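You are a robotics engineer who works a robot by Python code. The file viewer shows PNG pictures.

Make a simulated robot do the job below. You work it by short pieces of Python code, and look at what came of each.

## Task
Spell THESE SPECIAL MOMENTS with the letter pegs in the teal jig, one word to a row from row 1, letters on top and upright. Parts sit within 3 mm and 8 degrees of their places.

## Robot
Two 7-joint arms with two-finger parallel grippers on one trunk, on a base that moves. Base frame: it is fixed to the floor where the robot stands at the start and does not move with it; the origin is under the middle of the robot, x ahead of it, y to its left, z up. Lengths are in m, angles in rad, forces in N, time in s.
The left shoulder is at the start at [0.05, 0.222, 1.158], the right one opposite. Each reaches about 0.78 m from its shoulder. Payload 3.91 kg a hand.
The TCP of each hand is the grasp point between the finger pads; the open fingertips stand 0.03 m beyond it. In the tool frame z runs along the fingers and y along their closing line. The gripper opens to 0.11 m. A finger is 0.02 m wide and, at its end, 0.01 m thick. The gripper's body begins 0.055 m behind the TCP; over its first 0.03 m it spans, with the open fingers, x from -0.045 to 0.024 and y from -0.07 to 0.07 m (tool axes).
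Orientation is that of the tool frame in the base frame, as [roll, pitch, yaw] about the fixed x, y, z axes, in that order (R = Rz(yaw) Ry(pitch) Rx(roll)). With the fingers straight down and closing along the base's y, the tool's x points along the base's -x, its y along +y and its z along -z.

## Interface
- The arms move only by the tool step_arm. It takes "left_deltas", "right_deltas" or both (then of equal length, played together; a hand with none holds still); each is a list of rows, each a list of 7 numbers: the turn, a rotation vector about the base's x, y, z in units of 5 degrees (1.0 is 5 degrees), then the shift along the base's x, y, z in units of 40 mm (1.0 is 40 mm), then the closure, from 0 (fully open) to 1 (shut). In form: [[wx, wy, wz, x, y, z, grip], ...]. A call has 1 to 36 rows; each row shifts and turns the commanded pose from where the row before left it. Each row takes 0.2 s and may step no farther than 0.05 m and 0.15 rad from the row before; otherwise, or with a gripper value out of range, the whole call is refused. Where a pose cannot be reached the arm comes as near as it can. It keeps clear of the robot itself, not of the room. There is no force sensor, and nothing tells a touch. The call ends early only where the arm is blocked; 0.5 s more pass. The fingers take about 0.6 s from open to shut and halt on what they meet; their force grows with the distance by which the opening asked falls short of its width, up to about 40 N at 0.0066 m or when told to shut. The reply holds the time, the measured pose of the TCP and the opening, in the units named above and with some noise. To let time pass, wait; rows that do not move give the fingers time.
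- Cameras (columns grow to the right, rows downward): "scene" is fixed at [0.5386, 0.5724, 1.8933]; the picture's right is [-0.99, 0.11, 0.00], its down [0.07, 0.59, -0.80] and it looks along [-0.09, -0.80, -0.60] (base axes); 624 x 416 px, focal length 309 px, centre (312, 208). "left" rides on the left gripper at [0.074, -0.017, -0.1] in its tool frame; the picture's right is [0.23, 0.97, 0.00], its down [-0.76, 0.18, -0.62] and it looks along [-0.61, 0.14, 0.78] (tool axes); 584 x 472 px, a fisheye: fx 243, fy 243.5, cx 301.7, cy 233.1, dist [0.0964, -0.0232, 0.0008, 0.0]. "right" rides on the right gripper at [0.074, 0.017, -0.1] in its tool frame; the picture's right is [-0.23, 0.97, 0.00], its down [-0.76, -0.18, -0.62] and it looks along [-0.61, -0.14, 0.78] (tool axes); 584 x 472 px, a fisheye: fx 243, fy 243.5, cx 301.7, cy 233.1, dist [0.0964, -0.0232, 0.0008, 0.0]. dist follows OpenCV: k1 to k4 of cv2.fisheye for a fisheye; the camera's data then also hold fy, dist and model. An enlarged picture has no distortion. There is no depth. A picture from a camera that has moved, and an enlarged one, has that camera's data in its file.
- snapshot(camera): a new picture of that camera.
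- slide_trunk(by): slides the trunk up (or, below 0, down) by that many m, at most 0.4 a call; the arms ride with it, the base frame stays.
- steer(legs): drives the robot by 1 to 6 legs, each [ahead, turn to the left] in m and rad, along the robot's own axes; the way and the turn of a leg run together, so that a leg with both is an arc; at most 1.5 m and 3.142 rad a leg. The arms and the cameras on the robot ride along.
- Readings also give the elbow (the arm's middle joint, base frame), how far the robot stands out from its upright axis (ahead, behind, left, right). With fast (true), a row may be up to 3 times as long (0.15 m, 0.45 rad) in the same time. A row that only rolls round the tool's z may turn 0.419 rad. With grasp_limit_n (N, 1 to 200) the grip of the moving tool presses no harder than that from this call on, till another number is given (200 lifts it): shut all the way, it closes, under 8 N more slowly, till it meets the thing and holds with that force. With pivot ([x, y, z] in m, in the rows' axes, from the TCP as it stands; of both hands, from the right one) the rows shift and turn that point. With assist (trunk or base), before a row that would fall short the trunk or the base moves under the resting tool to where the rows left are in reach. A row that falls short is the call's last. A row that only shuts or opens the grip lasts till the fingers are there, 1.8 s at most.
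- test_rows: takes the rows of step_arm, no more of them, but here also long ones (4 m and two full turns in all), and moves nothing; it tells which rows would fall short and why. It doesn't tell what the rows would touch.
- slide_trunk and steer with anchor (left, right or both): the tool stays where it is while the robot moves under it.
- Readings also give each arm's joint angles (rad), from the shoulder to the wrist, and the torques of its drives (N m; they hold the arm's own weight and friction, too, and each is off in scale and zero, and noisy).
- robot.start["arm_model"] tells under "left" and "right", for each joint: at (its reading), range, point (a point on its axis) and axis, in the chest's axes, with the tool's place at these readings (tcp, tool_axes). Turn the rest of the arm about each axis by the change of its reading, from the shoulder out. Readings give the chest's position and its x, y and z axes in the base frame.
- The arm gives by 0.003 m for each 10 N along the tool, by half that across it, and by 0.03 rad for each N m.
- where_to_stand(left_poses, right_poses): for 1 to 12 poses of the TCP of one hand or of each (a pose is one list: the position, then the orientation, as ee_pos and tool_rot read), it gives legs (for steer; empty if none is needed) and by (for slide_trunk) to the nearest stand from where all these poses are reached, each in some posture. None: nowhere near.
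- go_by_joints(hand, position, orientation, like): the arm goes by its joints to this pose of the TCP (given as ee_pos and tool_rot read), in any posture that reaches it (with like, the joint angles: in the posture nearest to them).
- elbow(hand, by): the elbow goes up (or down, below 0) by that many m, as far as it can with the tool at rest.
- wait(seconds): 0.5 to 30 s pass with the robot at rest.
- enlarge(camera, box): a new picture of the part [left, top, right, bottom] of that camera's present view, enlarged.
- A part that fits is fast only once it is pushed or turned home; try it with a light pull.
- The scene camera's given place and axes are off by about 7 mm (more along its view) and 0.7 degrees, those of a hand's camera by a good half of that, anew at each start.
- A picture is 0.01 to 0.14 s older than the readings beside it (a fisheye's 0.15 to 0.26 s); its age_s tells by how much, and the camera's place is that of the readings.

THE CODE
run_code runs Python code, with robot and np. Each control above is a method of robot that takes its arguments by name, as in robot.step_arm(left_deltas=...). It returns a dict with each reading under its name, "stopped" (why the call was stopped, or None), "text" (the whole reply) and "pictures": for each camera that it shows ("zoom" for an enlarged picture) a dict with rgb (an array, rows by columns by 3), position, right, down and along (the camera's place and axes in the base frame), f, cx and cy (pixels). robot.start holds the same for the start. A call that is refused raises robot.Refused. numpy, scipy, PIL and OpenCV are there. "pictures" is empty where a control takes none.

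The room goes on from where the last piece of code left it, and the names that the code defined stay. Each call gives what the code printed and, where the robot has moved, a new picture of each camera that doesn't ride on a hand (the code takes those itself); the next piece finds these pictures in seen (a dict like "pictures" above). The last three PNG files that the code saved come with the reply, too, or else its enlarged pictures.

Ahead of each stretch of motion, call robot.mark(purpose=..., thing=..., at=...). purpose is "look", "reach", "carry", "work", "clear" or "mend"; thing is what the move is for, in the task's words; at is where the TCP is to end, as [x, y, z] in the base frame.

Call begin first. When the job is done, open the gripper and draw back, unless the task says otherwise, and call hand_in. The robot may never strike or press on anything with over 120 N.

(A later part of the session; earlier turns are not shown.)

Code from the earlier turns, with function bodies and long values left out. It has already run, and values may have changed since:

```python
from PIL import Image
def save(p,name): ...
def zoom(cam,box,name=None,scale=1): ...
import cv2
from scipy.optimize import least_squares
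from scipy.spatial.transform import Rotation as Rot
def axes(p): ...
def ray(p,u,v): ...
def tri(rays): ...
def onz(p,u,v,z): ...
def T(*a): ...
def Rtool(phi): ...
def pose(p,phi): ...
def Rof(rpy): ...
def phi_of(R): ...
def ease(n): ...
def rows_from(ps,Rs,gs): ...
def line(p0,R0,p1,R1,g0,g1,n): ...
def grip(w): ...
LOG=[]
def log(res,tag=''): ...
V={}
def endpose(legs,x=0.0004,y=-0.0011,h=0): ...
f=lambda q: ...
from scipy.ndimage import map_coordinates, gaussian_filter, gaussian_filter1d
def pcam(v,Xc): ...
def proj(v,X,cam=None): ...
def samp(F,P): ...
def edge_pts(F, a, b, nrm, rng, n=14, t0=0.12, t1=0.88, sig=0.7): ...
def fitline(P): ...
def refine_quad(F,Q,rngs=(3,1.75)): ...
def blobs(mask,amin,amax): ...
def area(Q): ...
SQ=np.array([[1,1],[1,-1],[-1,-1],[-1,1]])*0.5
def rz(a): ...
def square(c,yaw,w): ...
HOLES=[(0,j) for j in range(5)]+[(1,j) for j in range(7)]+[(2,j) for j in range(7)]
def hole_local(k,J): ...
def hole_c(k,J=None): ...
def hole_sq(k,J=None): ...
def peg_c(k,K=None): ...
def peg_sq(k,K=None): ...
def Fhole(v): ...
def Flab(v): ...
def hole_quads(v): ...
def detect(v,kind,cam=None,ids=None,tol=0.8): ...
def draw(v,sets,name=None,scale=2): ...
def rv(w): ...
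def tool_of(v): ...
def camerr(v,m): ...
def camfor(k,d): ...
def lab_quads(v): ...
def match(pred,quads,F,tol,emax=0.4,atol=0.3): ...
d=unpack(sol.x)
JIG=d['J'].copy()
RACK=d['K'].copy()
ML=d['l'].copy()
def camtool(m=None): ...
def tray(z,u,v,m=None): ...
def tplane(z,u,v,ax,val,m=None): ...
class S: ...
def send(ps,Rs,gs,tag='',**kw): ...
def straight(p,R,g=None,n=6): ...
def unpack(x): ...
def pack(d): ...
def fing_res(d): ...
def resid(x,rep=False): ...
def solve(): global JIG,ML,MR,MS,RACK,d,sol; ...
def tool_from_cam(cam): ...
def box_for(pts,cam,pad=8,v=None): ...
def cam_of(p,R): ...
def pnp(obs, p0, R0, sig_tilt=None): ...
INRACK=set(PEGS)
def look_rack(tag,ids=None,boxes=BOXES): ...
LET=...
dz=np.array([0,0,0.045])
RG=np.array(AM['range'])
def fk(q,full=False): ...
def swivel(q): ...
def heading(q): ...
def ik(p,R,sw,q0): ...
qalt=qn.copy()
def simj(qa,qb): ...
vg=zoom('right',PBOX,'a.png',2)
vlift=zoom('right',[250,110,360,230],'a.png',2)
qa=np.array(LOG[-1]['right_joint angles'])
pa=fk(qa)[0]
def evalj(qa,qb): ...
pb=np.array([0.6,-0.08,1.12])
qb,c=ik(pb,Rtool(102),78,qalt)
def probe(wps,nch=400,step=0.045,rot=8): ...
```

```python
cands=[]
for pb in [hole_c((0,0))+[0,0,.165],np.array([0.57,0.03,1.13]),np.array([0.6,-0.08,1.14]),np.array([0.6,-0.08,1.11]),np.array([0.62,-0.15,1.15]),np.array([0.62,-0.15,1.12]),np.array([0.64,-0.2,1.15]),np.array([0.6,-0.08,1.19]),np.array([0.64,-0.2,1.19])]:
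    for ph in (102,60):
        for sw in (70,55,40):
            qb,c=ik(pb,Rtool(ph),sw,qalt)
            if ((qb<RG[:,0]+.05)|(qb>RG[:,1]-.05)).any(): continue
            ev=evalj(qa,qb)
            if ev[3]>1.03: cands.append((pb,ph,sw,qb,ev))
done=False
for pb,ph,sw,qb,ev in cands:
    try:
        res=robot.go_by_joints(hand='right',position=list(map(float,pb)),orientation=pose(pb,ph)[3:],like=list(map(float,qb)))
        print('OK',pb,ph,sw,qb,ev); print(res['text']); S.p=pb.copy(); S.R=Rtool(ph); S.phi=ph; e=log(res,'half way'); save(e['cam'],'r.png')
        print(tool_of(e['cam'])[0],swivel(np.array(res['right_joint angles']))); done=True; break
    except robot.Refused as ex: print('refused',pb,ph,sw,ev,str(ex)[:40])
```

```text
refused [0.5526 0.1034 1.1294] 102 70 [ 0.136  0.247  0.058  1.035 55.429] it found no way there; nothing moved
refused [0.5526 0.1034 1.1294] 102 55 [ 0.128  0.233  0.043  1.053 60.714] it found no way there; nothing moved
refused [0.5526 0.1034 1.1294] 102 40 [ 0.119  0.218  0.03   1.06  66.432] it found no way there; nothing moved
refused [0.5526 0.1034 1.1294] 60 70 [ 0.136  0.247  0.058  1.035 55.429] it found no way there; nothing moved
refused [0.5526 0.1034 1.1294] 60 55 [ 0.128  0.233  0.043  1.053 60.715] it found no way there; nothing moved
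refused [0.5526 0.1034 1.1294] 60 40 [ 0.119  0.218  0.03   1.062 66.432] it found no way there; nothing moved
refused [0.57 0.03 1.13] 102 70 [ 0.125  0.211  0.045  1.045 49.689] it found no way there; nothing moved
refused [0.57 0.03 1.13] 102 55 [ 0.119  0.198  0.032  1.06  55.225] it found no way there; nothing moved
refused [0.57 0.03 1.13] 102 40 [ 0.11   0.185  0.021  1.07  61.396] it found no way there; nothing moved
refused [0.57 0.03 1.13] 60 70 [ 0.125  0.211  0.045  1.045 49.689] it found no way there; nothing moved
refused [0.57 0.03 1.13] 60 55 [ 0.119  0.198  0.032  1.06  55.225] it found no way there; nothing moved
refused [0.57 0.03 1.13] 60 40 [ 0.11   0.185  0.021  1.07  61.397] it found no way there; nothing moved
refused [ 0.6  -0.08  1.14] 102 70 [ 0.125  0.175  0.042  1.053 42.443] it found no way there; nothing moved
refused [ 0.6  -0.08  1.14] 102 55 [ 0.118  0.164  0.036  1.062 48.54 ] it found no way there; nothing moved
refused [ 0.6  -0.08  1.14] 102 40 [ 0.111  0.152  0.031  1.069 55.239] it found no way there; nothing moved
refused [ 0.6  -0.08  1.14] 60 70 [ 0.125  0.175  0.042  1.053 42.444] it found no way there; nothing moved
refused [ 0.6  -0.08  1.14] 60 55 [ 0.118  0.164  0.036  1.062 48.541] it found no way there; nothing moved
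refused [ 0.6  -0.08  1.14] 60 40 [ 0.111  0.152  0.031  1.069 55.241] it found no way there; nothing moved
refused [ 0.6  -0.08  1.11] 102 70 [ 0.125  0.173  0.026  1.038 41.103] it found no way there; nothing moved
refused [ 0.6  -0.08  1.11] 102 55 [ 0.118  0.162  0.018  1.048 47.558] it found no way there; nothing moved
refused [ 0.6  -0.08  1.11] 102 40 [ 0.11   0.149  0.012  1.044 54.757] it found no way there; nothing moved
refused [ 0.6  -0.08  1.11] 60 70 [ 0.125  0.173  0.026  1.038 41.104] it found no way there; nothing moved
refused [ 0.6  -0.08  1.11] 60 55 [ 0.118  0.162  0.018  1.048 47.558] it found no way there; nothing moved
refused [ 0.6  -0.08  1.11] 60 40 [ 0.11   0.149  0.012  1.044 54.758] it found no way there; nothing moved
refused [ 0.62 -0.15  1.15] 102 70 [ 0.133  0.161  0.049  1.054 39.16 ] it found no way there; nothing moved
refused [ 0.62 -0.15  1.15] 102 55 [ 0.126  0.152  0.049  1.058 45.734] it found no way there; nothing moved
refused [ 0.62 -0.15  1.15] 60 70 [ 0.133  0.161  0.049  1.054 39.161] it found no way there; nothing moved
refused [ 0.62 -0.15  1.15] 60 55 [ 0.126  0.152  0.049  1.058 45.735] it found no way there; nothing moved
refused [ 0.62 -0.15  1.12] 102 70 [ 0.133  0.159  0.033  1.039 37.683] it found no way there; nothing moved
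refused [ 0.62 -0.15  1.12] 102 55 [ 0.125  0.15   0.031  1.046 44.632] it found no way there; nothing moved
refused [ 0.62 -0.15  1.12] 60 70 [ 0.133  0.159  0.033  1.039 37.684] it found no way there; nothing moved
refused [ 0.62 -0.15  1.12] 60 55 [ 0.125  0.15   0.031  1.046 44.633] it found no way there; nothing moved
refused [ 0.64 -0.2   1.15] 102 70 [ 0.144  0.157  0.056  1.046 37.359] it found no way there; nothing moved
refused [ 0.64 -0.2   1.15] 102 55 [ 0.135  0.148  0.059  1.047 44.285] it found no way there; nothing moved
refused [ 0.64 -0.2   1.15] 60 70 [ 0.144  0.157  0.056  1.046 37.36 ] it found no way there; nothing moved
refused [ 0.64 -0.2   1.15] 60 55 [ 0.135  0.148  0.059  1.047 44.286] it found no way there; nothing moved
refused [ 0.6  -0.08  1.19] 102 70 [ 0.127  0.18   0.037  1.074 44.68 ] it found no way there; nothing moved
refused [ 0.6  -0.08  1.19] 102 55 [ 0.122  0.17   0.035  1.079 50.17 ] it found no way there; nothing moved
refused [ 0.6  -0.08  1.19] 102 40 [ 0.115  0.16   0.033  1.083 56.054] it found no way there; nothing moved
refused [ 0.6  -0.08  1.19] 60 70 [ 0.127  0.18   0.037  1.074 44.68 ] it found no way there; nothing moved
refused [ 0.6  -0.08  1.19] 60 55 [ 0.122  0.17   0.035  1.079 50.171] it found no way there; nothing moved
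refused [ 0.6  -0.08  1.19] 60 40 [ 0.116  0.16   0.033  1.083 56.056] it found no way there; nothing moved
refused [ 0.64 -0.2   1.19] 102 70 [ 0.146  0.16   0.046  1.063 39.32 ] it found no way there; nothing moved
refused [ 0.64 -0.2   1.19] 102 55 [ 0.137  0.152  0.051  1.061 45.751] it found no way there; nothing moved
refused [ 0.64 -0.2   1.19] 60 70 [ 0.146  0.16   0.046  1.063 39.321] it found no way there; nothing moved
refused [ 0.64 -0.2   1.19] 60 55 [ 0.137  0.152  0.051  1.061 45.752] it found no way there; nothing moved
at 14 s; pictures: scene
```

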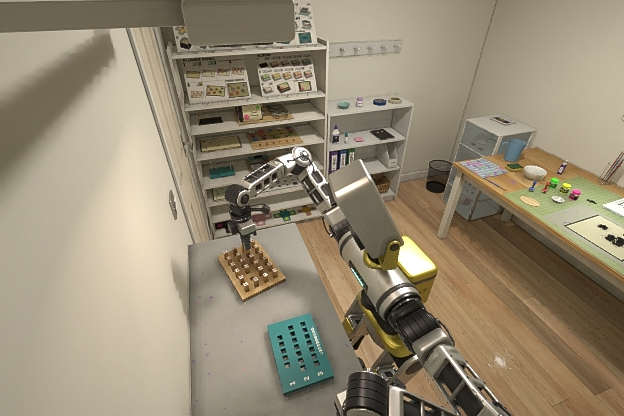

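```python
goalp=hole_c((0,0))+[0,0,.1]; out=[]
for x in (0.52,0.56,0.6,0.64):
  for y in (-0.2,-0.26,-0.3,-0.34,-0.38):
    for z in (1.09,1.13):
      pb=np.array([x,y,z])
      for sw in (85,95,105,115):
        qb,c=ik(pb,Rtool(50),sw,np.array([1.0,1.0,-0.8,2.0,1.7,-1.8,0.3]))
        if c>1e-8 or qb[1]>np.pi/2 or ((qb<RG[:,0]+.05)|(qb>RG[:,1]-.05)).any(): continue
        ev=evalj(qa,qb); det=np.linalg.norm(pb-pa)+np.linalg.norm(pb-goalp)-np.linalg.norm(pa-goalp)
        out.append((det,pb,sw,qb,ev))
out.sort(key=lambda o:o[0]); best=99
for det,pb,sw,qb,ev in out:
    if ev[4]<best-0.5 and ev[3]>1.02: best=ev[4]; print(round(det,3),pb,sw,qb.round(2),ev)
```

```text
0.003 [ 0.64 -0.2   1.13] 85 [ 2.17  0.95 -1.74  1.92  2.   -1.76  0.36] [ 0.15   0.163  0.043  1.035 29.445]
0.003 [ 0.64 -0.2   1.13] 95 [ 1.93  0.96 -1.44  1.92  1.92 -1.89  0.41] [ 0.15   0.165  0.042  1.034 25.332]
0.04 [ 0.64 -0.26  1.13] 95 [ 2.07  1.14 -1.59  1.95  1.94 -1.89  0.25] [ 0.145  0.155  0.037  1.037 22.216]
0.06 [ 0.56 -0.2   1.09] 95 [ 1.83  1.06 -1.35  2.27  1.97 -1.82  0.67] [ 0.133  0.136  0.011  1.023 21.638]
0.096 [ 0.52 -0.2   1.09] 105 [ 1.55  0.99 -0.98  2.4   2.01 -1.96  0.88] [ 0.117  0.119  0.007  1.025 19.93 ]
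0.112 [ 0.56 -0.26  1.09] 95 [ 2.06  1.3  -1.58  2.31  1.99 -1.82  0.45] [ 0.128  0.132  0.008  1.024 18.036]
0.149 [ 0.52 -0.26  1.09] 105 [ 1.55  1.29 -0.94  2.44  2.05 -1.95  0.63] [ 0.101  0.104  0.001  1.029 13.334]
0.196 [ 0.52 -0.3   1.09] 105 [ 1.49  1.48 -0.89  2.44  2.05 -1.95  0.43] [0.087 0.097 0.    1.03  8.404]
at 14 s; pictures: none, as the robot has not moved
```

```python
best=99; tries=[]
for det,pb,sw,qb,ev in out:
    if ev[4]<best-0.5 and ev[3]>1.02: best=ev[4]; tries.append((pb,50,sw,qb,ev))
def try_joints(tries):
    global res
    for pb,ph,sw,qb,ev in tries:
        try:
            res=robot.go_by_joints(hand='right',position=list(map(float,pb)),orientation=pose(pb,ph)[3:],like=list(map(float,qb)))
            print('OK',pb,ph,sw,qb,ev); print(res['text']); S.p=pb.copy(); S.R=Rtool(ph); S.phi=ph; e=log(res,'new posture'); save(e['cam'],'r.png')
            print(tool_of(e['cam'])[0],swivel(np.array(res['right_joint angles']))); return True
        except robot.Refused as ex: print('refused',pb,ph,sw,ev,str(ex)[:60])
try_joints(tries)
```

```text
refused [ 0.64 -0.2   1.13] 50 85 [ 0.15   0.163  0.043  1.035 29.445] it found no way there; nothing moved
refused [ 0.64 -0.2   1.13] 50 95 [ 0.15   0.165  0.042  1.034 25.332] it found no way there; nothing moved
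refused [ 0.64 -0.26  1.13] 50 95 [ 0.145  0.155  0.037  1.037 22.216] it found no way there; nothing moved
refused [ 0.56 -0.2   1.09] 50 95 [ 0.133  0.136  0.011  1.023 21.638] it found no way there; nothing moved
refused [ 0.52 -0.2   1.09] 50 105 [ 0.117  0.119  0.007  1.025 19.93 ] it found no way there; nothing moved
refused [ 0.56 -0.26  1.09] 50 95 [ 0.128  0.132  0.008  1.024 18.036] it found no way there; nothing moved
refused [ 0.52 -0.26  1.09] 50 105 [ 0.101  0.104  0.001  1.029 13.334] it found no way there; nothing moved
OK [ 0.52 -0.3   1.09] 50 105 [ 1.488   1.4838 -0.8872  2.4401  2.049  -1.9504  0.4308] [0.087 0.097 0.    1.03  8.404]
t: 18.1
left_ee_pos: [0.4254, 0.3742, 1.1812]
left_tool_rot: [3.141, 0.0, -2.885]
left_width: 0.1099
left_joint angles: [2.779, 1.309, -2.196, 1.887, -1.121, 2.007, -2.555]
left_joint torques: [5.65, -8.24, 5.22, -2.05, 0.06, 0.05, -0.01]
left_elbow: [0.1764, 0.4419, 1.2428]
right_ee_pos: [0.5204, -0.3001, 1.0894]
right_tool_rot: [3.139, -0.002, -2.271]
right_width: 0.0141
right_joint angles: [1.283, 1.471, -0.686, 2.443, 2.035, -1.963, 0.44]
right_joint torques: [4.01, 1.82, 3.53, -1.38, -0.05, 0.05, 0.04]
right_elbow: [0.4341, -0.5527, 1.163]
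trunk travel left (down, up): [-0.398, 0.085]
robot x, y, heading: [0.2157, -0.0727, 0.256]
stands out: [0.366, 0.293, 0.571, 0.582]
chest position: [0.2123, -0.0729, 1.159]
chest axes: [[0.9674, 0.2532, 0.0], [-0.2532, 0.9674, 0.0], [0.0, 0.0, 1.0]]
[ 0.5212 -0.2994  1.0915] 106.13199298028754
at 18 s; pictures: scene, r.png
```

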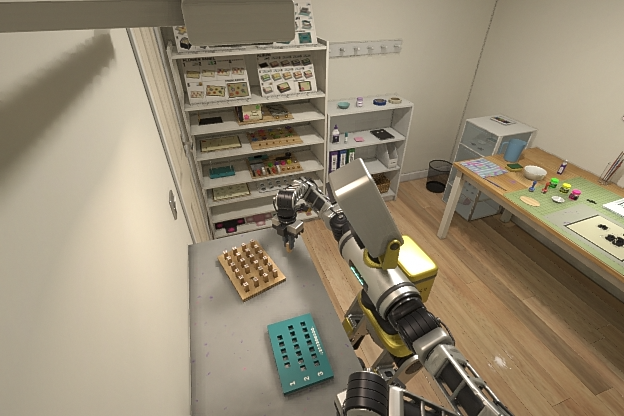

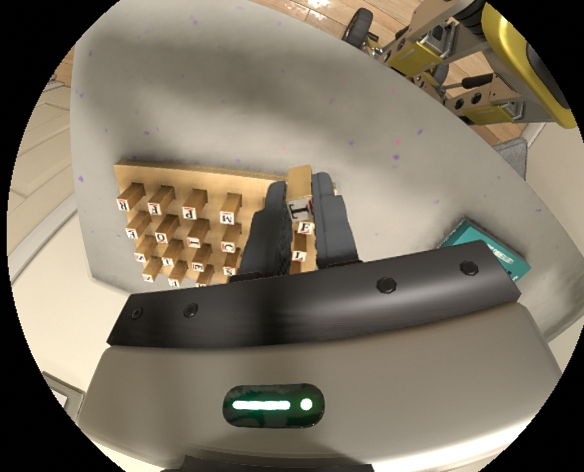

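```python
def pr(w): 
    t=probe(w,170,step=0.1,rot=20); return 'ok' if 'every' in t else t[28:]
for h in [(0,0),(0,4),(1,0),(2,0),(2,6)]:
    print(h,pr([(hole_c(h)+[0,0,.1],102),(hole_c(h)+dz,102)]))
J0=(hole_c((1,3))+[0,0,0.1],102)
for k,(L,th) in LET.items():
    if L in 'RFDGB' or k==(4,1): continue
    f={0:117.5,90:207.5,180:-62.5}[th]
    if k in [(0,0),(0,1)]: f=117.5
    print(k,L,f,pr([J0,(peg_c(k)+[0,0,.075],f),(peg_c(k)+[0,0,.012],f),(peg_c(k)+[0,0,.075],f),J0]))
```

```text
(0, 0) ok
(0, 4) ok
(1, 0) ok
(2, 0) ok
(2, 6) ok
(0, 0) S 117.5 ok
(0, 1) S 117.5 ok
(0, 2) E 117.5 ok
(1, 0) E 117.5 ok
(1, 1) T -62.5 ok
(1, 2) O -62.5 ok
(2, 1) E 207.5 ok
(2, 2) I 207.5 ok
(2, 3) P 117.5 ok
(3, 0) N -62.5 ok
(3, 1) S 117.5 ok
(3, 2) C 207.5 ok
(3, 3) M 117.5 ok
(4, 3) M 117.5 ok
(5, 0) A 207.5 ok
(5, 1) H 117.5 ok
(5, 2) L -62.5 ok
(5, 3) E -62.5 ok
at 18 s; pictures: scene
```

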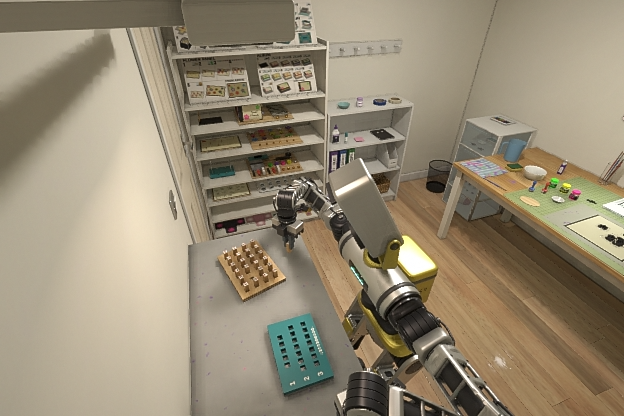

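```python
def trap(n,acc=3):
    v=np.minimum(1,np.minimum(np.arange(n)+0.6,n-np.arange(n)-0.4)/acc); return np.cumsum(v)/v.sum()
def hold(ps,Rs,gs,n=1): return list(ps)+[ps[-1]]*n,list(Rs)+[Rs[-1]]*n,list(gs)+[gs[-1]]*n
tgt=hole_c((0,0))+[0,0,0.078]; n=13; s=trap(n)
ps=[S.p+(tgt-S.p)*[t,t,t**2] for t in s]; Rs=[Rtool(S.phi+(JIG[3]+90-S.phi)*t) for t in s]
robot.mark(purpose='carry',thing='letter peg T to row 1, place 1',at=list(map(float,hole_c((0,0))+[0,0,0.04])))
res=send(*hold(ps,Rs,[1.0]*n),tag='over h00'); S.phi=JIG[3]+90
print(res['right_elbow'],swivel(np.array(res['right_joint angles'])))
save(LOG[-1]['cam'],'r.png')
vp=zoom('right',[250,110,360,230],'a.png',2)
```

```text
over h00 t 21.2 stopped None w 0.0141 | read-cmd [-0.3 -0.2  1.1] cam-cmd [ 0.6 -1.2  1.1] rot [ 0.16 -0.19  0.15] j [1.698, -0.005, -1.457, 1.52, 1.689, -1.688, 0.012] chest [0.2122, -0.0729, 1.1564]
[0.5968, -0.179, 1.1979] 89.79692046815863
at 21 s; pictures: scene, r.png, a.png
```

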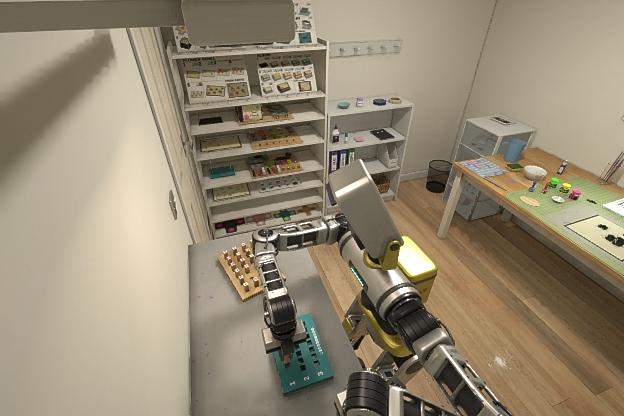

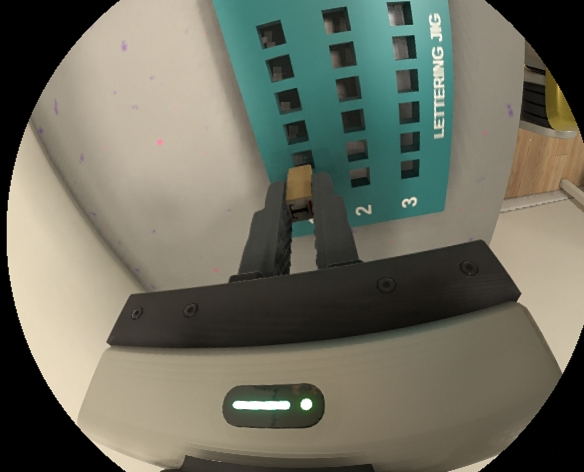

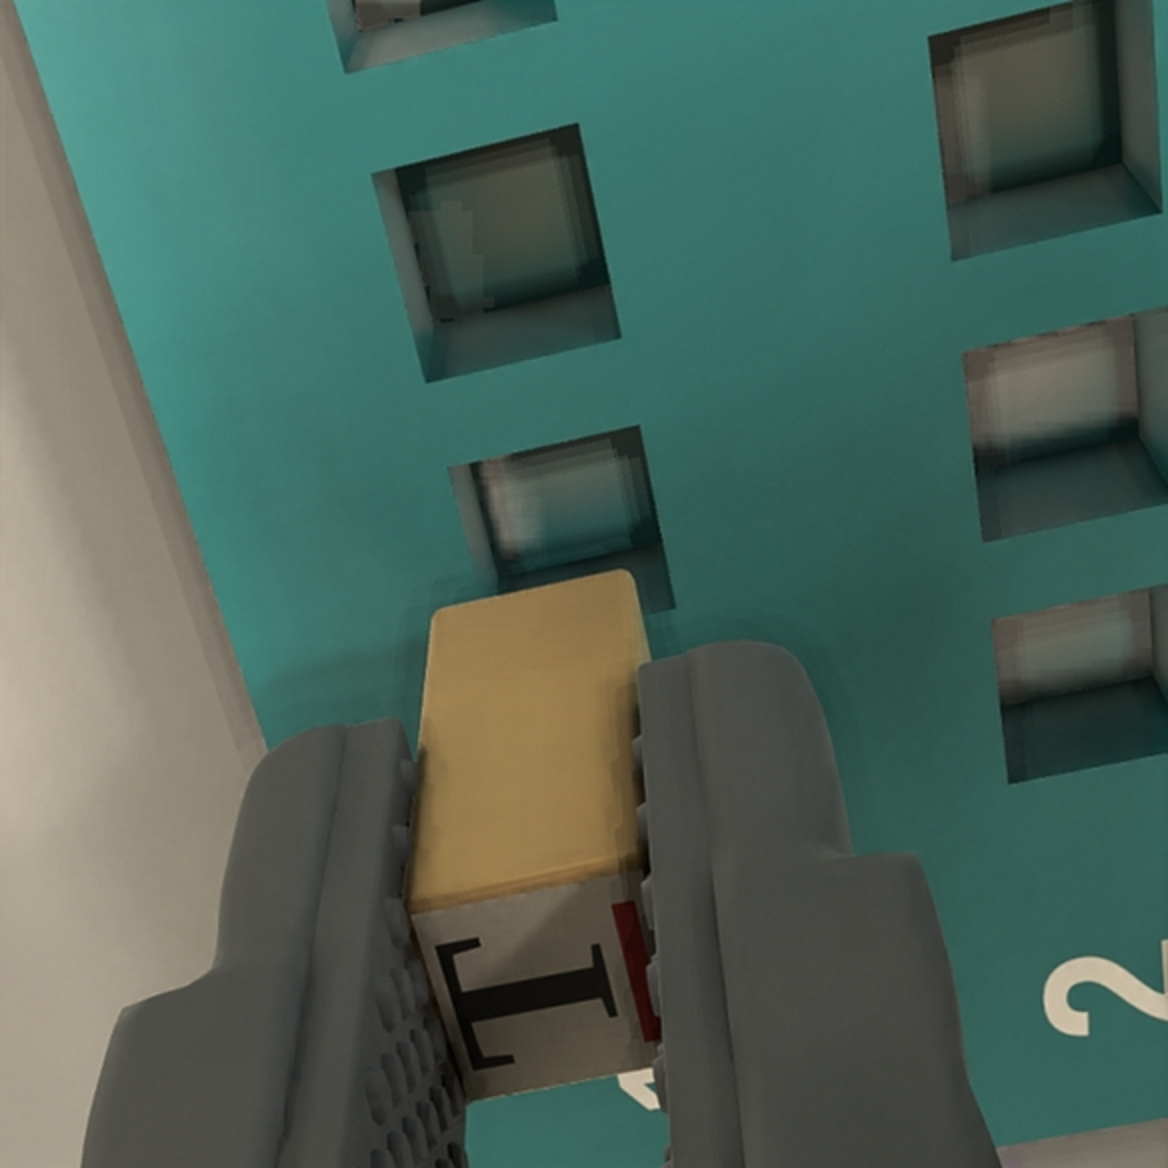

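```python
FILLED={}   # hole -> letter
PW=0.0145; PL=0.047; PR=0.0007
JOUT=np.array([0.0745,-0.0785,0.118,-0.104])  # far, near, left, right edges in the jig frame (first guess)
def hit_box(o,P,c,R,half):
    oo=(o-c)@R; dd=(P-o)@R; dd=np.where(np.abs(dd)<1e-12,1e-12,dd)
    t1=(-half-oo)/dd; t2=(half-oo)/dd
    tn=np.minimum(t1,t2).max(1); tf=np.maximum(t1,t2).min(1)
    return (tn<tf)&(tn<1)&(tf>0)
def occluded(o,P,p,R,held=True,w=0.015,own=None):
    m=np.zeros(len(P),bool); Rj=rz(JIG[3])
    for h in FILLED:
        hw=0.0087 if h!=own else 0.0075
        m|=hit_box(o,P,hole_c(h)+[0,0,0.016],Rj,np.array([hw,hw,0.015]))
    for sg in(-1,1):
        m|=hit_box(o,P,p+R@[0,sg*(w/2+0.0055),0.017],R,np.array([0.0115,0.0075,0.015]))
        m|=hit_box(o,P,p+R@[0,sg*(w/2+0.009),-0.025],R,np.array([0.0115,0.011,0.031]))
    m|=hit_box(o,P,p+R@[-0.01,0,-0.07],R,np.array([0.037,0.075,0.017]))
    if held: m|=hit_box(o,P,p+R@[S.peg[0],S.peg[1],S.peg[2]+PL/2],R,np.array([0.0083,0.0083,PL/2+0.001]))
    return m
def jig_samples(J,O,outer=True):
    # points on the edges, tangent, normal (towards the teal top), id
    Rj=rz(J[3]); out=[]
    for h in HOLES:
        c=hole_local(h,J)
        for n in([1,0,0],[-1,0,0],[0,1,0],[0,-1,0]):
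            n=np.array(n,float); t=np.array([-n[1],n[0],0])
            for s in np.linspace(-0.38,0.38,7): out.append(np.r_[c+n*J[6]/2+t*s*J[6],t,n,HOLES.index(h)])
    if outer:
        for i,(ax,sg) in enumerate([(0,1),(0,-1),(1,1),(1,-1)]):
            lo,hi=(O[3],O[2]) if ax==0 else (O[1],O[0])
            for s in np.linspace(lo+0.006,hi-0.006,50):
                P=np.zeros(3); P[ax]=O[i]; P[1-ax]=s; n=np.zeros(3); n[ax]=-sg; out.append(np.r_[P,-n[1],n[0],0,n,100+i])
    a=np.array(out); return J[:3]+a[:,:3]@Rj.T,a[:,3:6]@Rj.T,a[:,6:9]@Rj.T,a[:,9].astype(int)
def find_edges(v,cam,X,Tn,Nn,rng_mm):
    uv=proj(v,X,cam); t=proj(v,X+Tn*1e-4,cam)-uv; t/=np.linalg.norm(t,axis=1)[:,None]
    n=np.c_[-t[:,1],t[:,0]]; dn=proj(v,X+Nn*1e-3,cam)-uv; k=(n*dn).sum(1); n*=np.sign(k)[:,None]; k=np.abs(k)  # px per mm
    H,W=v['rgb'].shape[:2]; rng=np.maximum(3.5,k*rng_mm); front=((X-cam[0])@cam[1])[:,2]>0.02
    ok=front&(uv[:,0]>rng+3)&(uv[:,0]<W-rng-3)&(uv[:,1]>rng+3)&(uv[:,1]<H-rng-3)
    img=v.setdefault('fl',v['rgb'].astype(np.float32)); res=np.full((len(X),2),np.nan)
    for i in np.where(ok)[0]:
        s=np.arange(rng[i]+2,-rng[i]-2,-0.25)
        P=uv[i]+s[None,:,None]*n[i]+np.array([-1.5,-0.5,0.5,1.5])[:,None,None]*t[i]
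        C=np.stack([samp(img[...,c],P).mean(0) for c in range(3)],1)
        ref=C[:6].mean(0)
        if not(ref[1]-ref[0]>0.28*ref[1] and ref[1]>35): continue
        g=np.linalg.norm(gaussian_filter1d(C,2.5,axis=0,order=1,mode='nearest'),axis=1)*4
        pk=[j for j in range(5,len(s)-5) if g[j]>=g[j-1] and g[j]>g[j+1] and g[j]>3.5]
        if not pk: continue
        j=pk[0]; den=g[j-1]-2*g[j]+g[j+1]; res[i]=uv[i]+(s[j]-0.25*0.5*(g[j-1]-g[j+1])/den)*n[i]
    return res
def line_res(v,cam,X,Tn,uv):
    a=proj(v,X,cam); t=proj(v,X+Tn*1e-3,cam)-a; t/=np.linalg.norm(t,axis=1)[:,None]
    return (uv-a)[:,0]*-t[:,1]+(uv-a)[:,1]*t[:,0]
def fit_jig(vs,p0,R0,held=True,w=0.015,rngs=(2.5,0.8,0.4),outer=True):
    p,R=p0.copy(),R0.copy(); X,Tn,Nn,ID=jig_samples(JIG,JOUT,outer)
    for rg in rngs:
        cam=cam_of(p,R); vis=~occluded(cam[0],X,p,R,held,w); obs=[]
        for v in vs:
            idx=np.where(vis)[0]; e=find_edges(v,cam,X[idx],Tn[idx],Nn[idx],rg); g=~np.isnan(e[:,0]); obs.append((v,idx[g],e[g]))
        def f(x):
            c=cam_of(p0+x[:3],rv(x[3:])@R0)
            return np.concatenate([line_res(v,c,X[i],Tn[i],e)/0.5 for v,i,e in obs if len(i)]+[x[:3]/0.005,x[3:]/0.004])
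        x=np.r_[p-p0,Rot.from_matrix(R@R0.T).as_rotvec()]
        s=least_squares(f,x,x_scale=1e-3,loss='soft_l1'); s=least_squares(f,s.x,x_scale=1e-3,loss='cauchy')
        p,R=p0+s.x[:3],rv(s.x[3:])@R0
    r_=s.fun[:-6]*0.5; sd=np.sqrt(np.diag(np.linalg.inv(s.jac.T@s.jac)))
    return p,R,obs,(len(r_),np.median(np.abs(r_)).round(2),(np.abs(r_)<1).mean().round(2),(sd*1000).round(2))
S.peg=np.array([-0.00036,0,0.01043])
vj=[vp,zoom('right',[245,5,375,135]),zoom('right',[320,5,465,150]),zoom('right',[325,110,460,240])]
p0,R0=tool_of(LOG[-1]['cam'])
pj,Rj_,obs,q=fit_jig(vj,S.p,S.R,rngs=(3.5,2,0.8,0.4),outer=False); print(q,(pj-S.p)*1000,np.degrees(Rot.from_matrix(Rj_@S.R.T).as_rotvec()))
def show(vs,obs,p,R,name,extra=None):
    cam=cam_of(p,R); ims=[]
    for v,(vv,i,e) in zip(vs,obs):
        im=draw(v,[([proj(v,hole_sq(h),cam) for h in HOLES if ((hole_c(h)-cam[0])@cam[1])[2]>0.03],(255,255,0))]+(extra(v) if extra else []),scale=1)
        for u in e: cv2.circle(im,(int(u[0]),int(u[1])),1,(255,0,0),-1)
        ims.append(im)
    if len(ims)%2: ims.append(ims[0]*0)
    Image.fromarray(np.vstack([np.hstack(ims[i:i+2]) for i in range(0,len(ims),2)])).save(name)
show(vj,obs,pj,Rj_,'a.png')
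```

```text
(805, np.float64(0.81), np.float64(0.6), array([0.08, 0.08, 0.07, 0.96, 1.02, 0.22])) [ 0.3767 -0.1194  0.5055] [-0.0169 -0.3602  0.2471]
at 21 s; pictures: a.png
```

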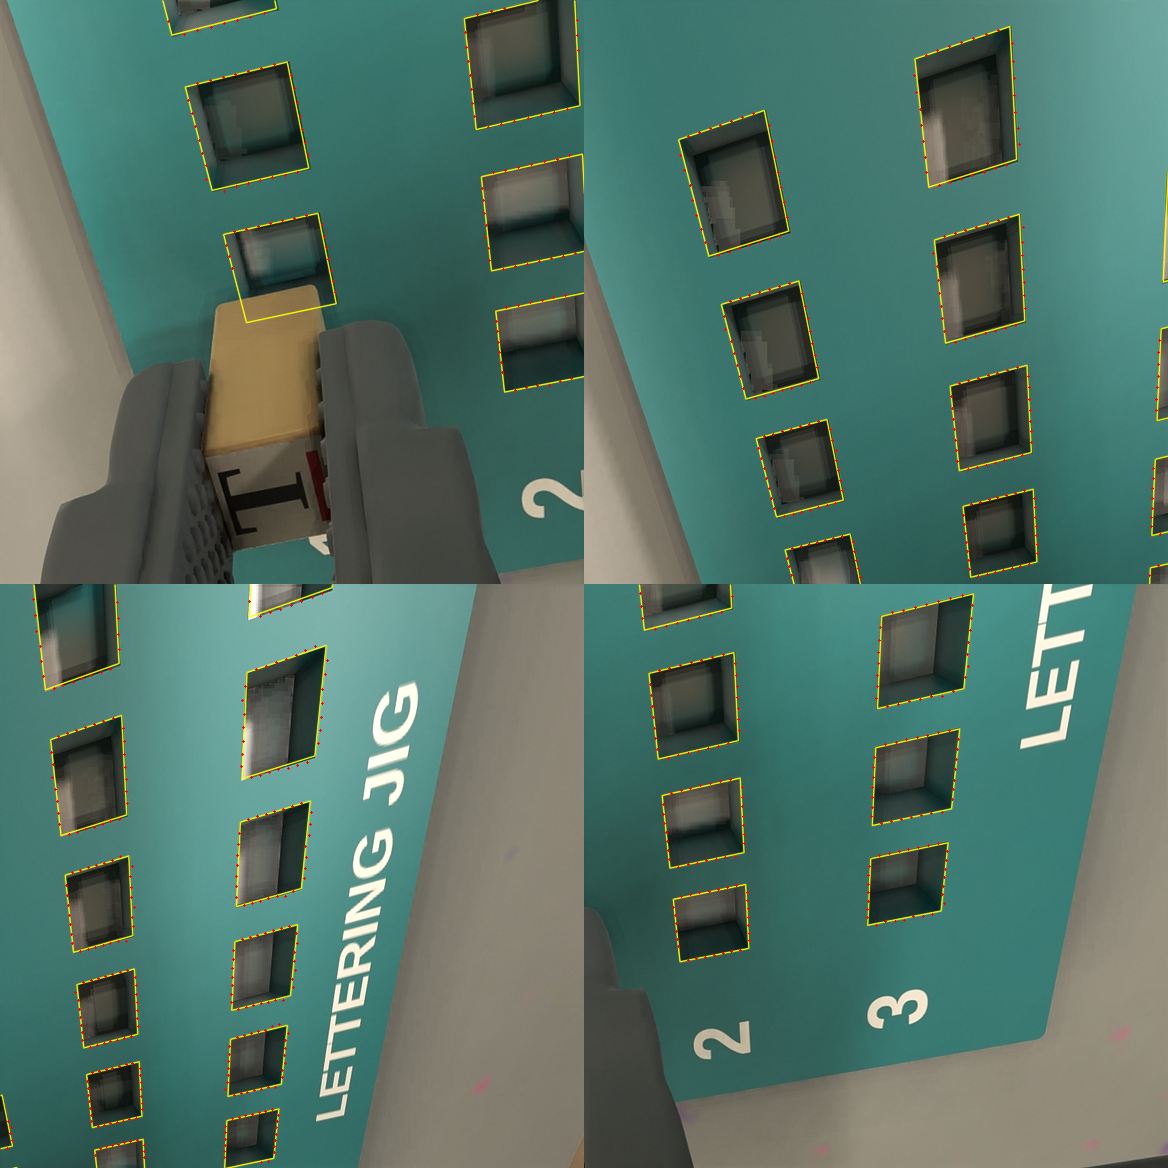

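```python
JIG[4]=0.023; JIG[5]=0.042; JIG[6]=0.016
pj,Rj_,obs,q=fit_jig(vj,S.p,S.R,rngs=(3.5,2,0.8,0.4),outer=False); print(q)
def f(x):
    J=JIG.copy(); J[5]=x[6]; J[6]=x[7]; X,Tn,Nn,ID=jig_samples(J,JOUT,False); c=cam_of(pj+x[:3],rv(x[3:6])@Rj_)
    return np.concatenate([line_res(v,c,X[i],Tn[i],e) for v,i,e in obs])
s=least_squares(f,np.r_[np.zeros(6),0.042,0.016],x_scale=1e-3,loss='cauchy',f_scale=0.5); print(s.x*1000,np.median(np.abs(s.fun)))
k=0
for v,i,e in obs: print(len(i),np.median(np.abs(s.fun[k:k+len(i)])).round(2),v['f']); k+=len(i)
pj,Rj_=pj+s.x[:3],rv(s.x[3:6])@Rj_; print((pj-S.p)*1000,np.degrees(Rot.from_matrix(Rj_@S.R.T).as_rotvec()))
# outer edges of the jig from earlier views
def jl(k,u,v_):
    o,M=camfor(k,d); z=V[k]; dd=M@np.array([(u/2-z['cx'])/z['f'],(v_/2-z['cy'])/z['f'],1]); P=o+dd*(d['J'][2]-o[2])/dd[2]; return rz(d['J'][3]).T@(P-d['J'][:3])
for uv in [(326,161),(721,45),(941,623),(478,787)]: print(jl('s_jig',*uv))
# held peg outline
def scan(v,F,a,b,rng,n=20,t0=0.1,t1=0.9,inside=None):
    a=np.array(a,float);b=np.array(b,float); dd=(b-a)/np.linalg.norm(b-a); nn=np.array([-dd[1],dd[0]])
    if nn@((a+b)/2-inside)<0: nn=-nn
    return edge_pts(F,a,b,nn,rng,n,t0,t1)
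A=vp['rgb'].astype(float); Fw=A[...,0]-A[...,2]; ins=np.array([265,365])
Eb=scan(vp,Fw,(217,304),(313,284),4,inside=ins)[0]; El=scan(vp,Fw,(215.5,310),(210,370),4,inside=ins)[0]; Er=scan(vp,Fw,(317,290),(325,328),4,inside=ins)[0]
Et=scan(vp,Fw,(208,456),(319,436),4,inside=ins)[0]
Ef=scan(vp,A[...,0]-A[...,1],(236,550),(308,537),4,inside=ins)[0]
def rays_t(v,E):
    o,M=camtool(); dd=np.c_[(E[:,0]-v['cx'])/v['f'],(E[:,1]-v['cy'])/v['f'],np.ones(len(E))]@M.T; return o,dd/np.linalg.norm(dd,axis=1)[:,None]
def on(v,E,ax,val):
    o,dd=rays_t(v,E); return o+dd*((val-o[ax])/dd[:,ax])[:,None]
print('label near',on(vp,Et,2,0.01043)[[0,5,10,15,19]]*1000)
print('label far',on(vp,Ef,2,0.01043)[[0,5,10,15,19]]*1000)
print('bottom on x=6.9',on(vp,Eb,0,0.0069)[[0,5,10,15,19]]*1000)
print('left on x=6.5',on(vp,El,0,0.0065)[[0,5,10,15,19]]*1000)
print('right on x=-7.2',on(vp,Er,0,-0.0072)[[0,5,10,15,19]]*1000)
```

```text
(804, np.float64(0.13), np.float64(0.91), array([0.05, 0.05, 0.05, 0.63, 0.64, 0.14]))
[ 0.0207  0.0024  0.0306 -0.0968  0.132  -0.011  42.0144 16.0493] 0.10370120641904271
111 0.17 1091.3
227 0.1 696.0
288 0.1 521.0
178 0.09 842.6
[ 0.778  -0.3023  0.002 ] [ 0.0785 -0.107   0.2274]
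[ 0.0717 -0.1025  0.    ]
[-0.0781 -0.1024  0.    ]
[-0.0776  0.1184  0.    ]
[0.0722 0.1181 0.    ]
label near [[ 6.4174 -5.1453 10.43  ]
 [ 6.4045 -2.3688 10.43  ]
 [ 6.3863  0.3903 10.43  ]
 [ 6.3888  3.1341 10.43  ]
 [ 6.3969  5.3171 10.43  ]]
label far [[-7.4111 -5.7362 10.43  ]
 [-7.4262 -3.8143 10.43  ]
 [-7.4493 -1.9007 10.43  ]
 [-7.4181  0.0097 10.43  ]
 [-7.4309  1.5295 10.43  ]]
bottom on x=6.9 [[ 6.9    -5.6945 52.2607]
 [ 6.9    -2.6712 52.2469]
 [ 6.9     0.3379 52.2042]
 [ 6.9     3.3261 52.2084]
 [ 6.9     5.7072 52.1781]]
left on x=6.5 [[ 6.5    -7.4411 49.4404]
 [ 6.5    -7.4264 45.2165]
 [ 6.5    -7.4324 41.18  ]
 [ 6.5    -7.44   37.3071]
 [ 6.5    -7.4143 34.2989]]
right on x=-7.2 [[-7.2     5.7769 81.7258]
 [-7.2     5.9955 78.2642]
 [-7.2     6.1851 74.9021]
 [-7.2     6.3907 71.6343]
 [-7.2     6.5411 69.0857]]
at 21 s; pictures: none, as the robot has not moved
```

```python
JOUT=np.array([0.072,-0.0778,0.118,-0.102])
for z in (0.050,0.052,0.058): print('right bottom edge at z',z,on(vp,Er,2,z)[[0,10,19]]*1000)
# rack hole under the gripped T: near edge corners, and far corner of the neighbours
E=np.array([[395,463],[701,396]])/2
for z in (0.040,0.043,0.046,0.049): P=on(vg,E,2,z); print(z,P*1000,np.linalg.norm(P[0]-P[1])*1000)
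# jig hole (0,1): top far edge and floor far edge
cam=cam_of(pj,Rj_)
def wray(v,u,w,cam): return cam[0],cam[1]@np.array([(u-v['cx'])/v['f'],(w-v['cy'])/v['f'],1])
Rj=rz(JIG[3])
for h,uv in [((0,1),(520,303)),((1,1),(1060,455)),((1,0),(1080,693)),((1,2),(1040,180))]:
    o,dd=wray(vp,uv[0]/2,uv[1]/2,cam); ol=Rj.T@(o-hole_c(h)); dl=Rj.T@dd; print(h,(ol+dl*(0.008-ol[1])/dl[1])*1000)
# rack hole seen after the lift
Ro=Rtool(27.5); cl=cam_of(LOG[5]['cmd'][0],Ro); print(LOG[5]['tag'])
dd,sh=detect(vlift,'rack',cl,ids=list(INRACK),tol=1.2); print(list(dd))
pl,Rl,e,sd=pnp([(vlift,np.vstack([peg_sq(h) for h in dd]),np.vstack(list(dd.values())))],LOG[5]['cmd'][0],Ro); cl=cam_of(pl,Rl); print(pl,e)
Rk=rz(RACK[3])
for z in (-0.030,-0.033,-0.036):
    P=[]
    for uv in [(474,127),(608,93),(635,234),(505,265)]:
        o,dd=wray(vlift,uv[0]/2,uv[1]/2,cl); ol=Rk.T@(o-peg_c((4,1))); dl=Rk.T@dd; P.append((ol+dl*(z-ol[2])/dl[2])*1000)
    print(z,np.array(P)[:,:2].ravel().round(1))
o,dd=wray(vlift,565/2,222/2,cl); ol=Rk.T@(o-peg_c((4,1))); dl=Rk.T@dd; print((ol+dl*(0.0085-ol[0])/dl[0])*1000)
zl_=zoom('left',[85,85,150,150],'a.png',1.5); zs_=zoom('scene',[262,335,322,385],'b.png',1.5)
```

```text
right bottom edge at z 0.05 [[ 6.2059  7.6157 50.    ]
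 [ 3.7364  7.6266 50.    ]
 [ 1.4727  7.6437 50.    ]]
right bottom edge at z 0.052 [[ 5.3608  7.4998 52.    ]
 [ 2.858   7.5108 52.    ]
 [ 0.5639  7.5281 52.    ]]
right bottom edge at z 0.058 [[ 2.8255  7.152  58.    ]
 [ 0.223   7.1635 58.    ]
 [-2.1625  7.1815 58.    ]]
0.04 [[10.5653 -6.9505 40.    ]
 [10.5495  9.5125 40.    ]] 16.463004815304412
0.043 [[ 9.3005 -7.4522 43.    ]
 [ 9.2844  9.3671 43.    ]] 16.819364674930572
0.046 [[ 8.0357 -7.9539 46.    ]
 [ 8.0193  9.2218 46.    ]] 17.175724534556746
0.049 [[ 6.771  -8.4557 49.    ]
 [ 6.7541  9.0764 49.    ]] 17.532084394182913
(0, 1) [  0.5001   8.     -15.4951]
(1, 1) [ -1.0508   8.     -14.9805]
(1, 0) [ -0.9946   8.     -14.4059]
(1, 2) [ -1.3664   8.     -15.6294]
lift T
[(3, 1), (5, 1), (3, 0), (5, 0)]
[ 0.6706 -0.2495  1.1533] 0.10908084173259855
-0.03 [-9.5 -8.  -9.5  8.7  7.   8.7  7.  -8.1]
-0.033 [-8.9 -8.2 -8.9  8.7  7.8  8.6  7.7 -8.3]
-0.036 [-8.2 -8.5 -8.3  8.6  8.6  8.5  8.5 -8.6]
[  8.5     -0.6185 -49.1998]
at 21 s; pictures: a.png, b.png
```

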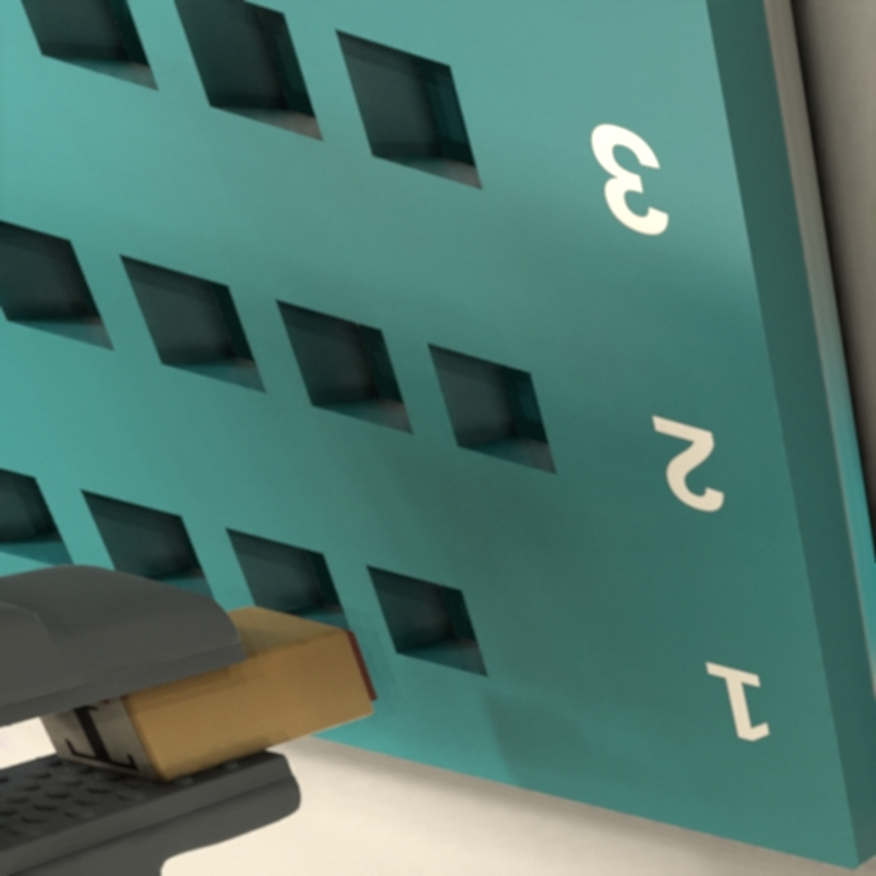

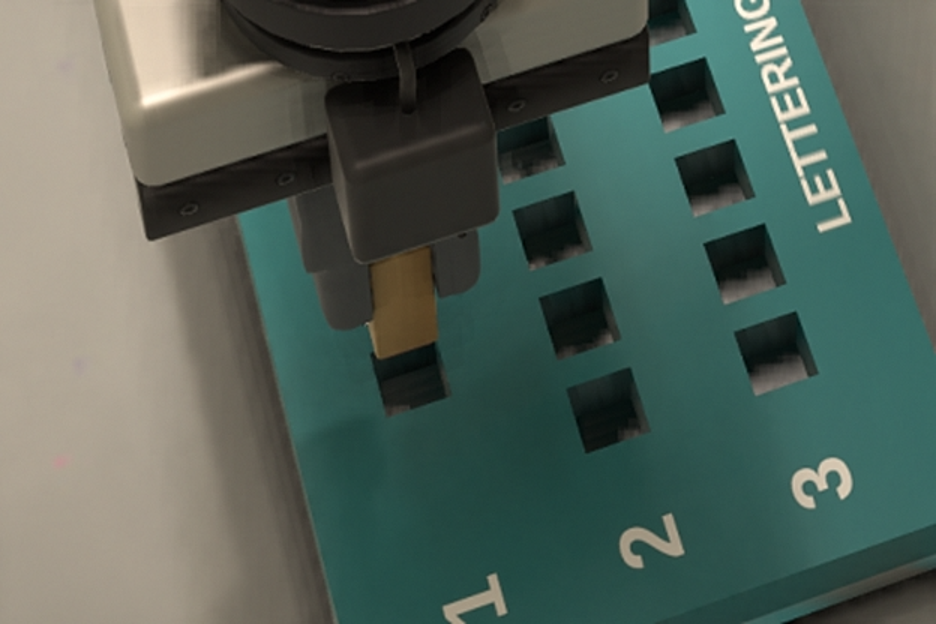

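```python
PW=0.015; PL=0.042; JIG[6]=0.01603
def fit_cam(vs,cam0,tool,held=True,w=0.015,rngs=(2.5,0.8,0.4),outer=False,sp=0.005,sr=0.01):
    o0,Mc0=cam0; cam=cam0; X,Tn,Nn,ID=jig_samples(JIG,JOUT,outer); x=np.zeros(6); piv=JIG[:3]
    mk=lambda x:(piv+rv(x[3:])@(o0-piv)+x[:3],rv(x[3:])@Mc0)
    for rg in rngs:
        vis=~occluded(cam[0],X,*tool,held,w); obs=[]
        for v in vs:
            idx=np.where(vis)[0]; e=find_edges(v,cam,X[idx],Tn[idx],Nn[idx],rg); g=~np.isnan(e[:,0]); obs.append((v,idx[g],e[g]))
        f=lambda x:np.concatenate([line_res(v,mk(x),X[i],Tn[i],e)/0.5 for v,i,e in obs if len(i)]+[x[:3]/sp,x[3:]/sr])
        s=least_squares(f,x,x_scale=1e-3,loss='soft_l1'); s=least_squares(f,s.x,x_scale=1e-3,loss='cauchy'); x=s.x; cam=mk(x)
    r_=s.fun[:-6]*0.5
    return cam,obs,(len(r_),float(np.median(np.abs(r_)).round(2)),float((np.abs(r_)<1).mean().round(2)),(x*1000).round(2))
vl=[zl_,zoom('left',[45,55,125,135])]
CL0=camerr(zl_,ML); CL0=(CL0[0]+d['l2'][:3],rv(d['l2'][3:])@CL0[1])
CL,ol_,q=fit_cam(vl,CL0,(pj,Rj_),rngs=(3.5,3,1.5,0.8,0.4)); print(q,zl_['f'])
def pegbox(p,R,peg,L=None,w=None):
    L=PL if L is None else L; w=PW if w is None else w
    top=np.c_[SQ*w+peg[:2],np.full(4,peg[2])]; bot=top+[0,0,L]
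    return [p+top@R.T,p+bot@R.T]+[p+np.array([top[i],bot[i]])@R.T for i in range(4)]
S.peg=np.array([-0.0005,0,0.0104])
draw(zl_,[([proj(zl_,hole_sq(h),CL) for h in HOLES],(255,255,0)),([proj(zl_,Q,CL) for Q in pegbox(pj,Rj_,S.peg)],(0,0,255)),([proj(zl_,pegbox(pj,Rj_,S.peg,0.045,0.012)[1],CL)],(255,0,255))],'a.png',2)
draw(vp,[([proj(vp,hole_sq(h),cam) for h in HOLES[:3]],(255,255,0)),([proj(vp,Q,cam) for Q in pegbox(pj,Rj_,S.peg)],(0,0,255))],'b.png',2);
```

```text
(710, 0.34, 1.0, array([ 0.04, -2.33, -1.22, -0.88,  3.15, -3.38])) 999.4
at 21 s; pictures: a.png, b.png
```

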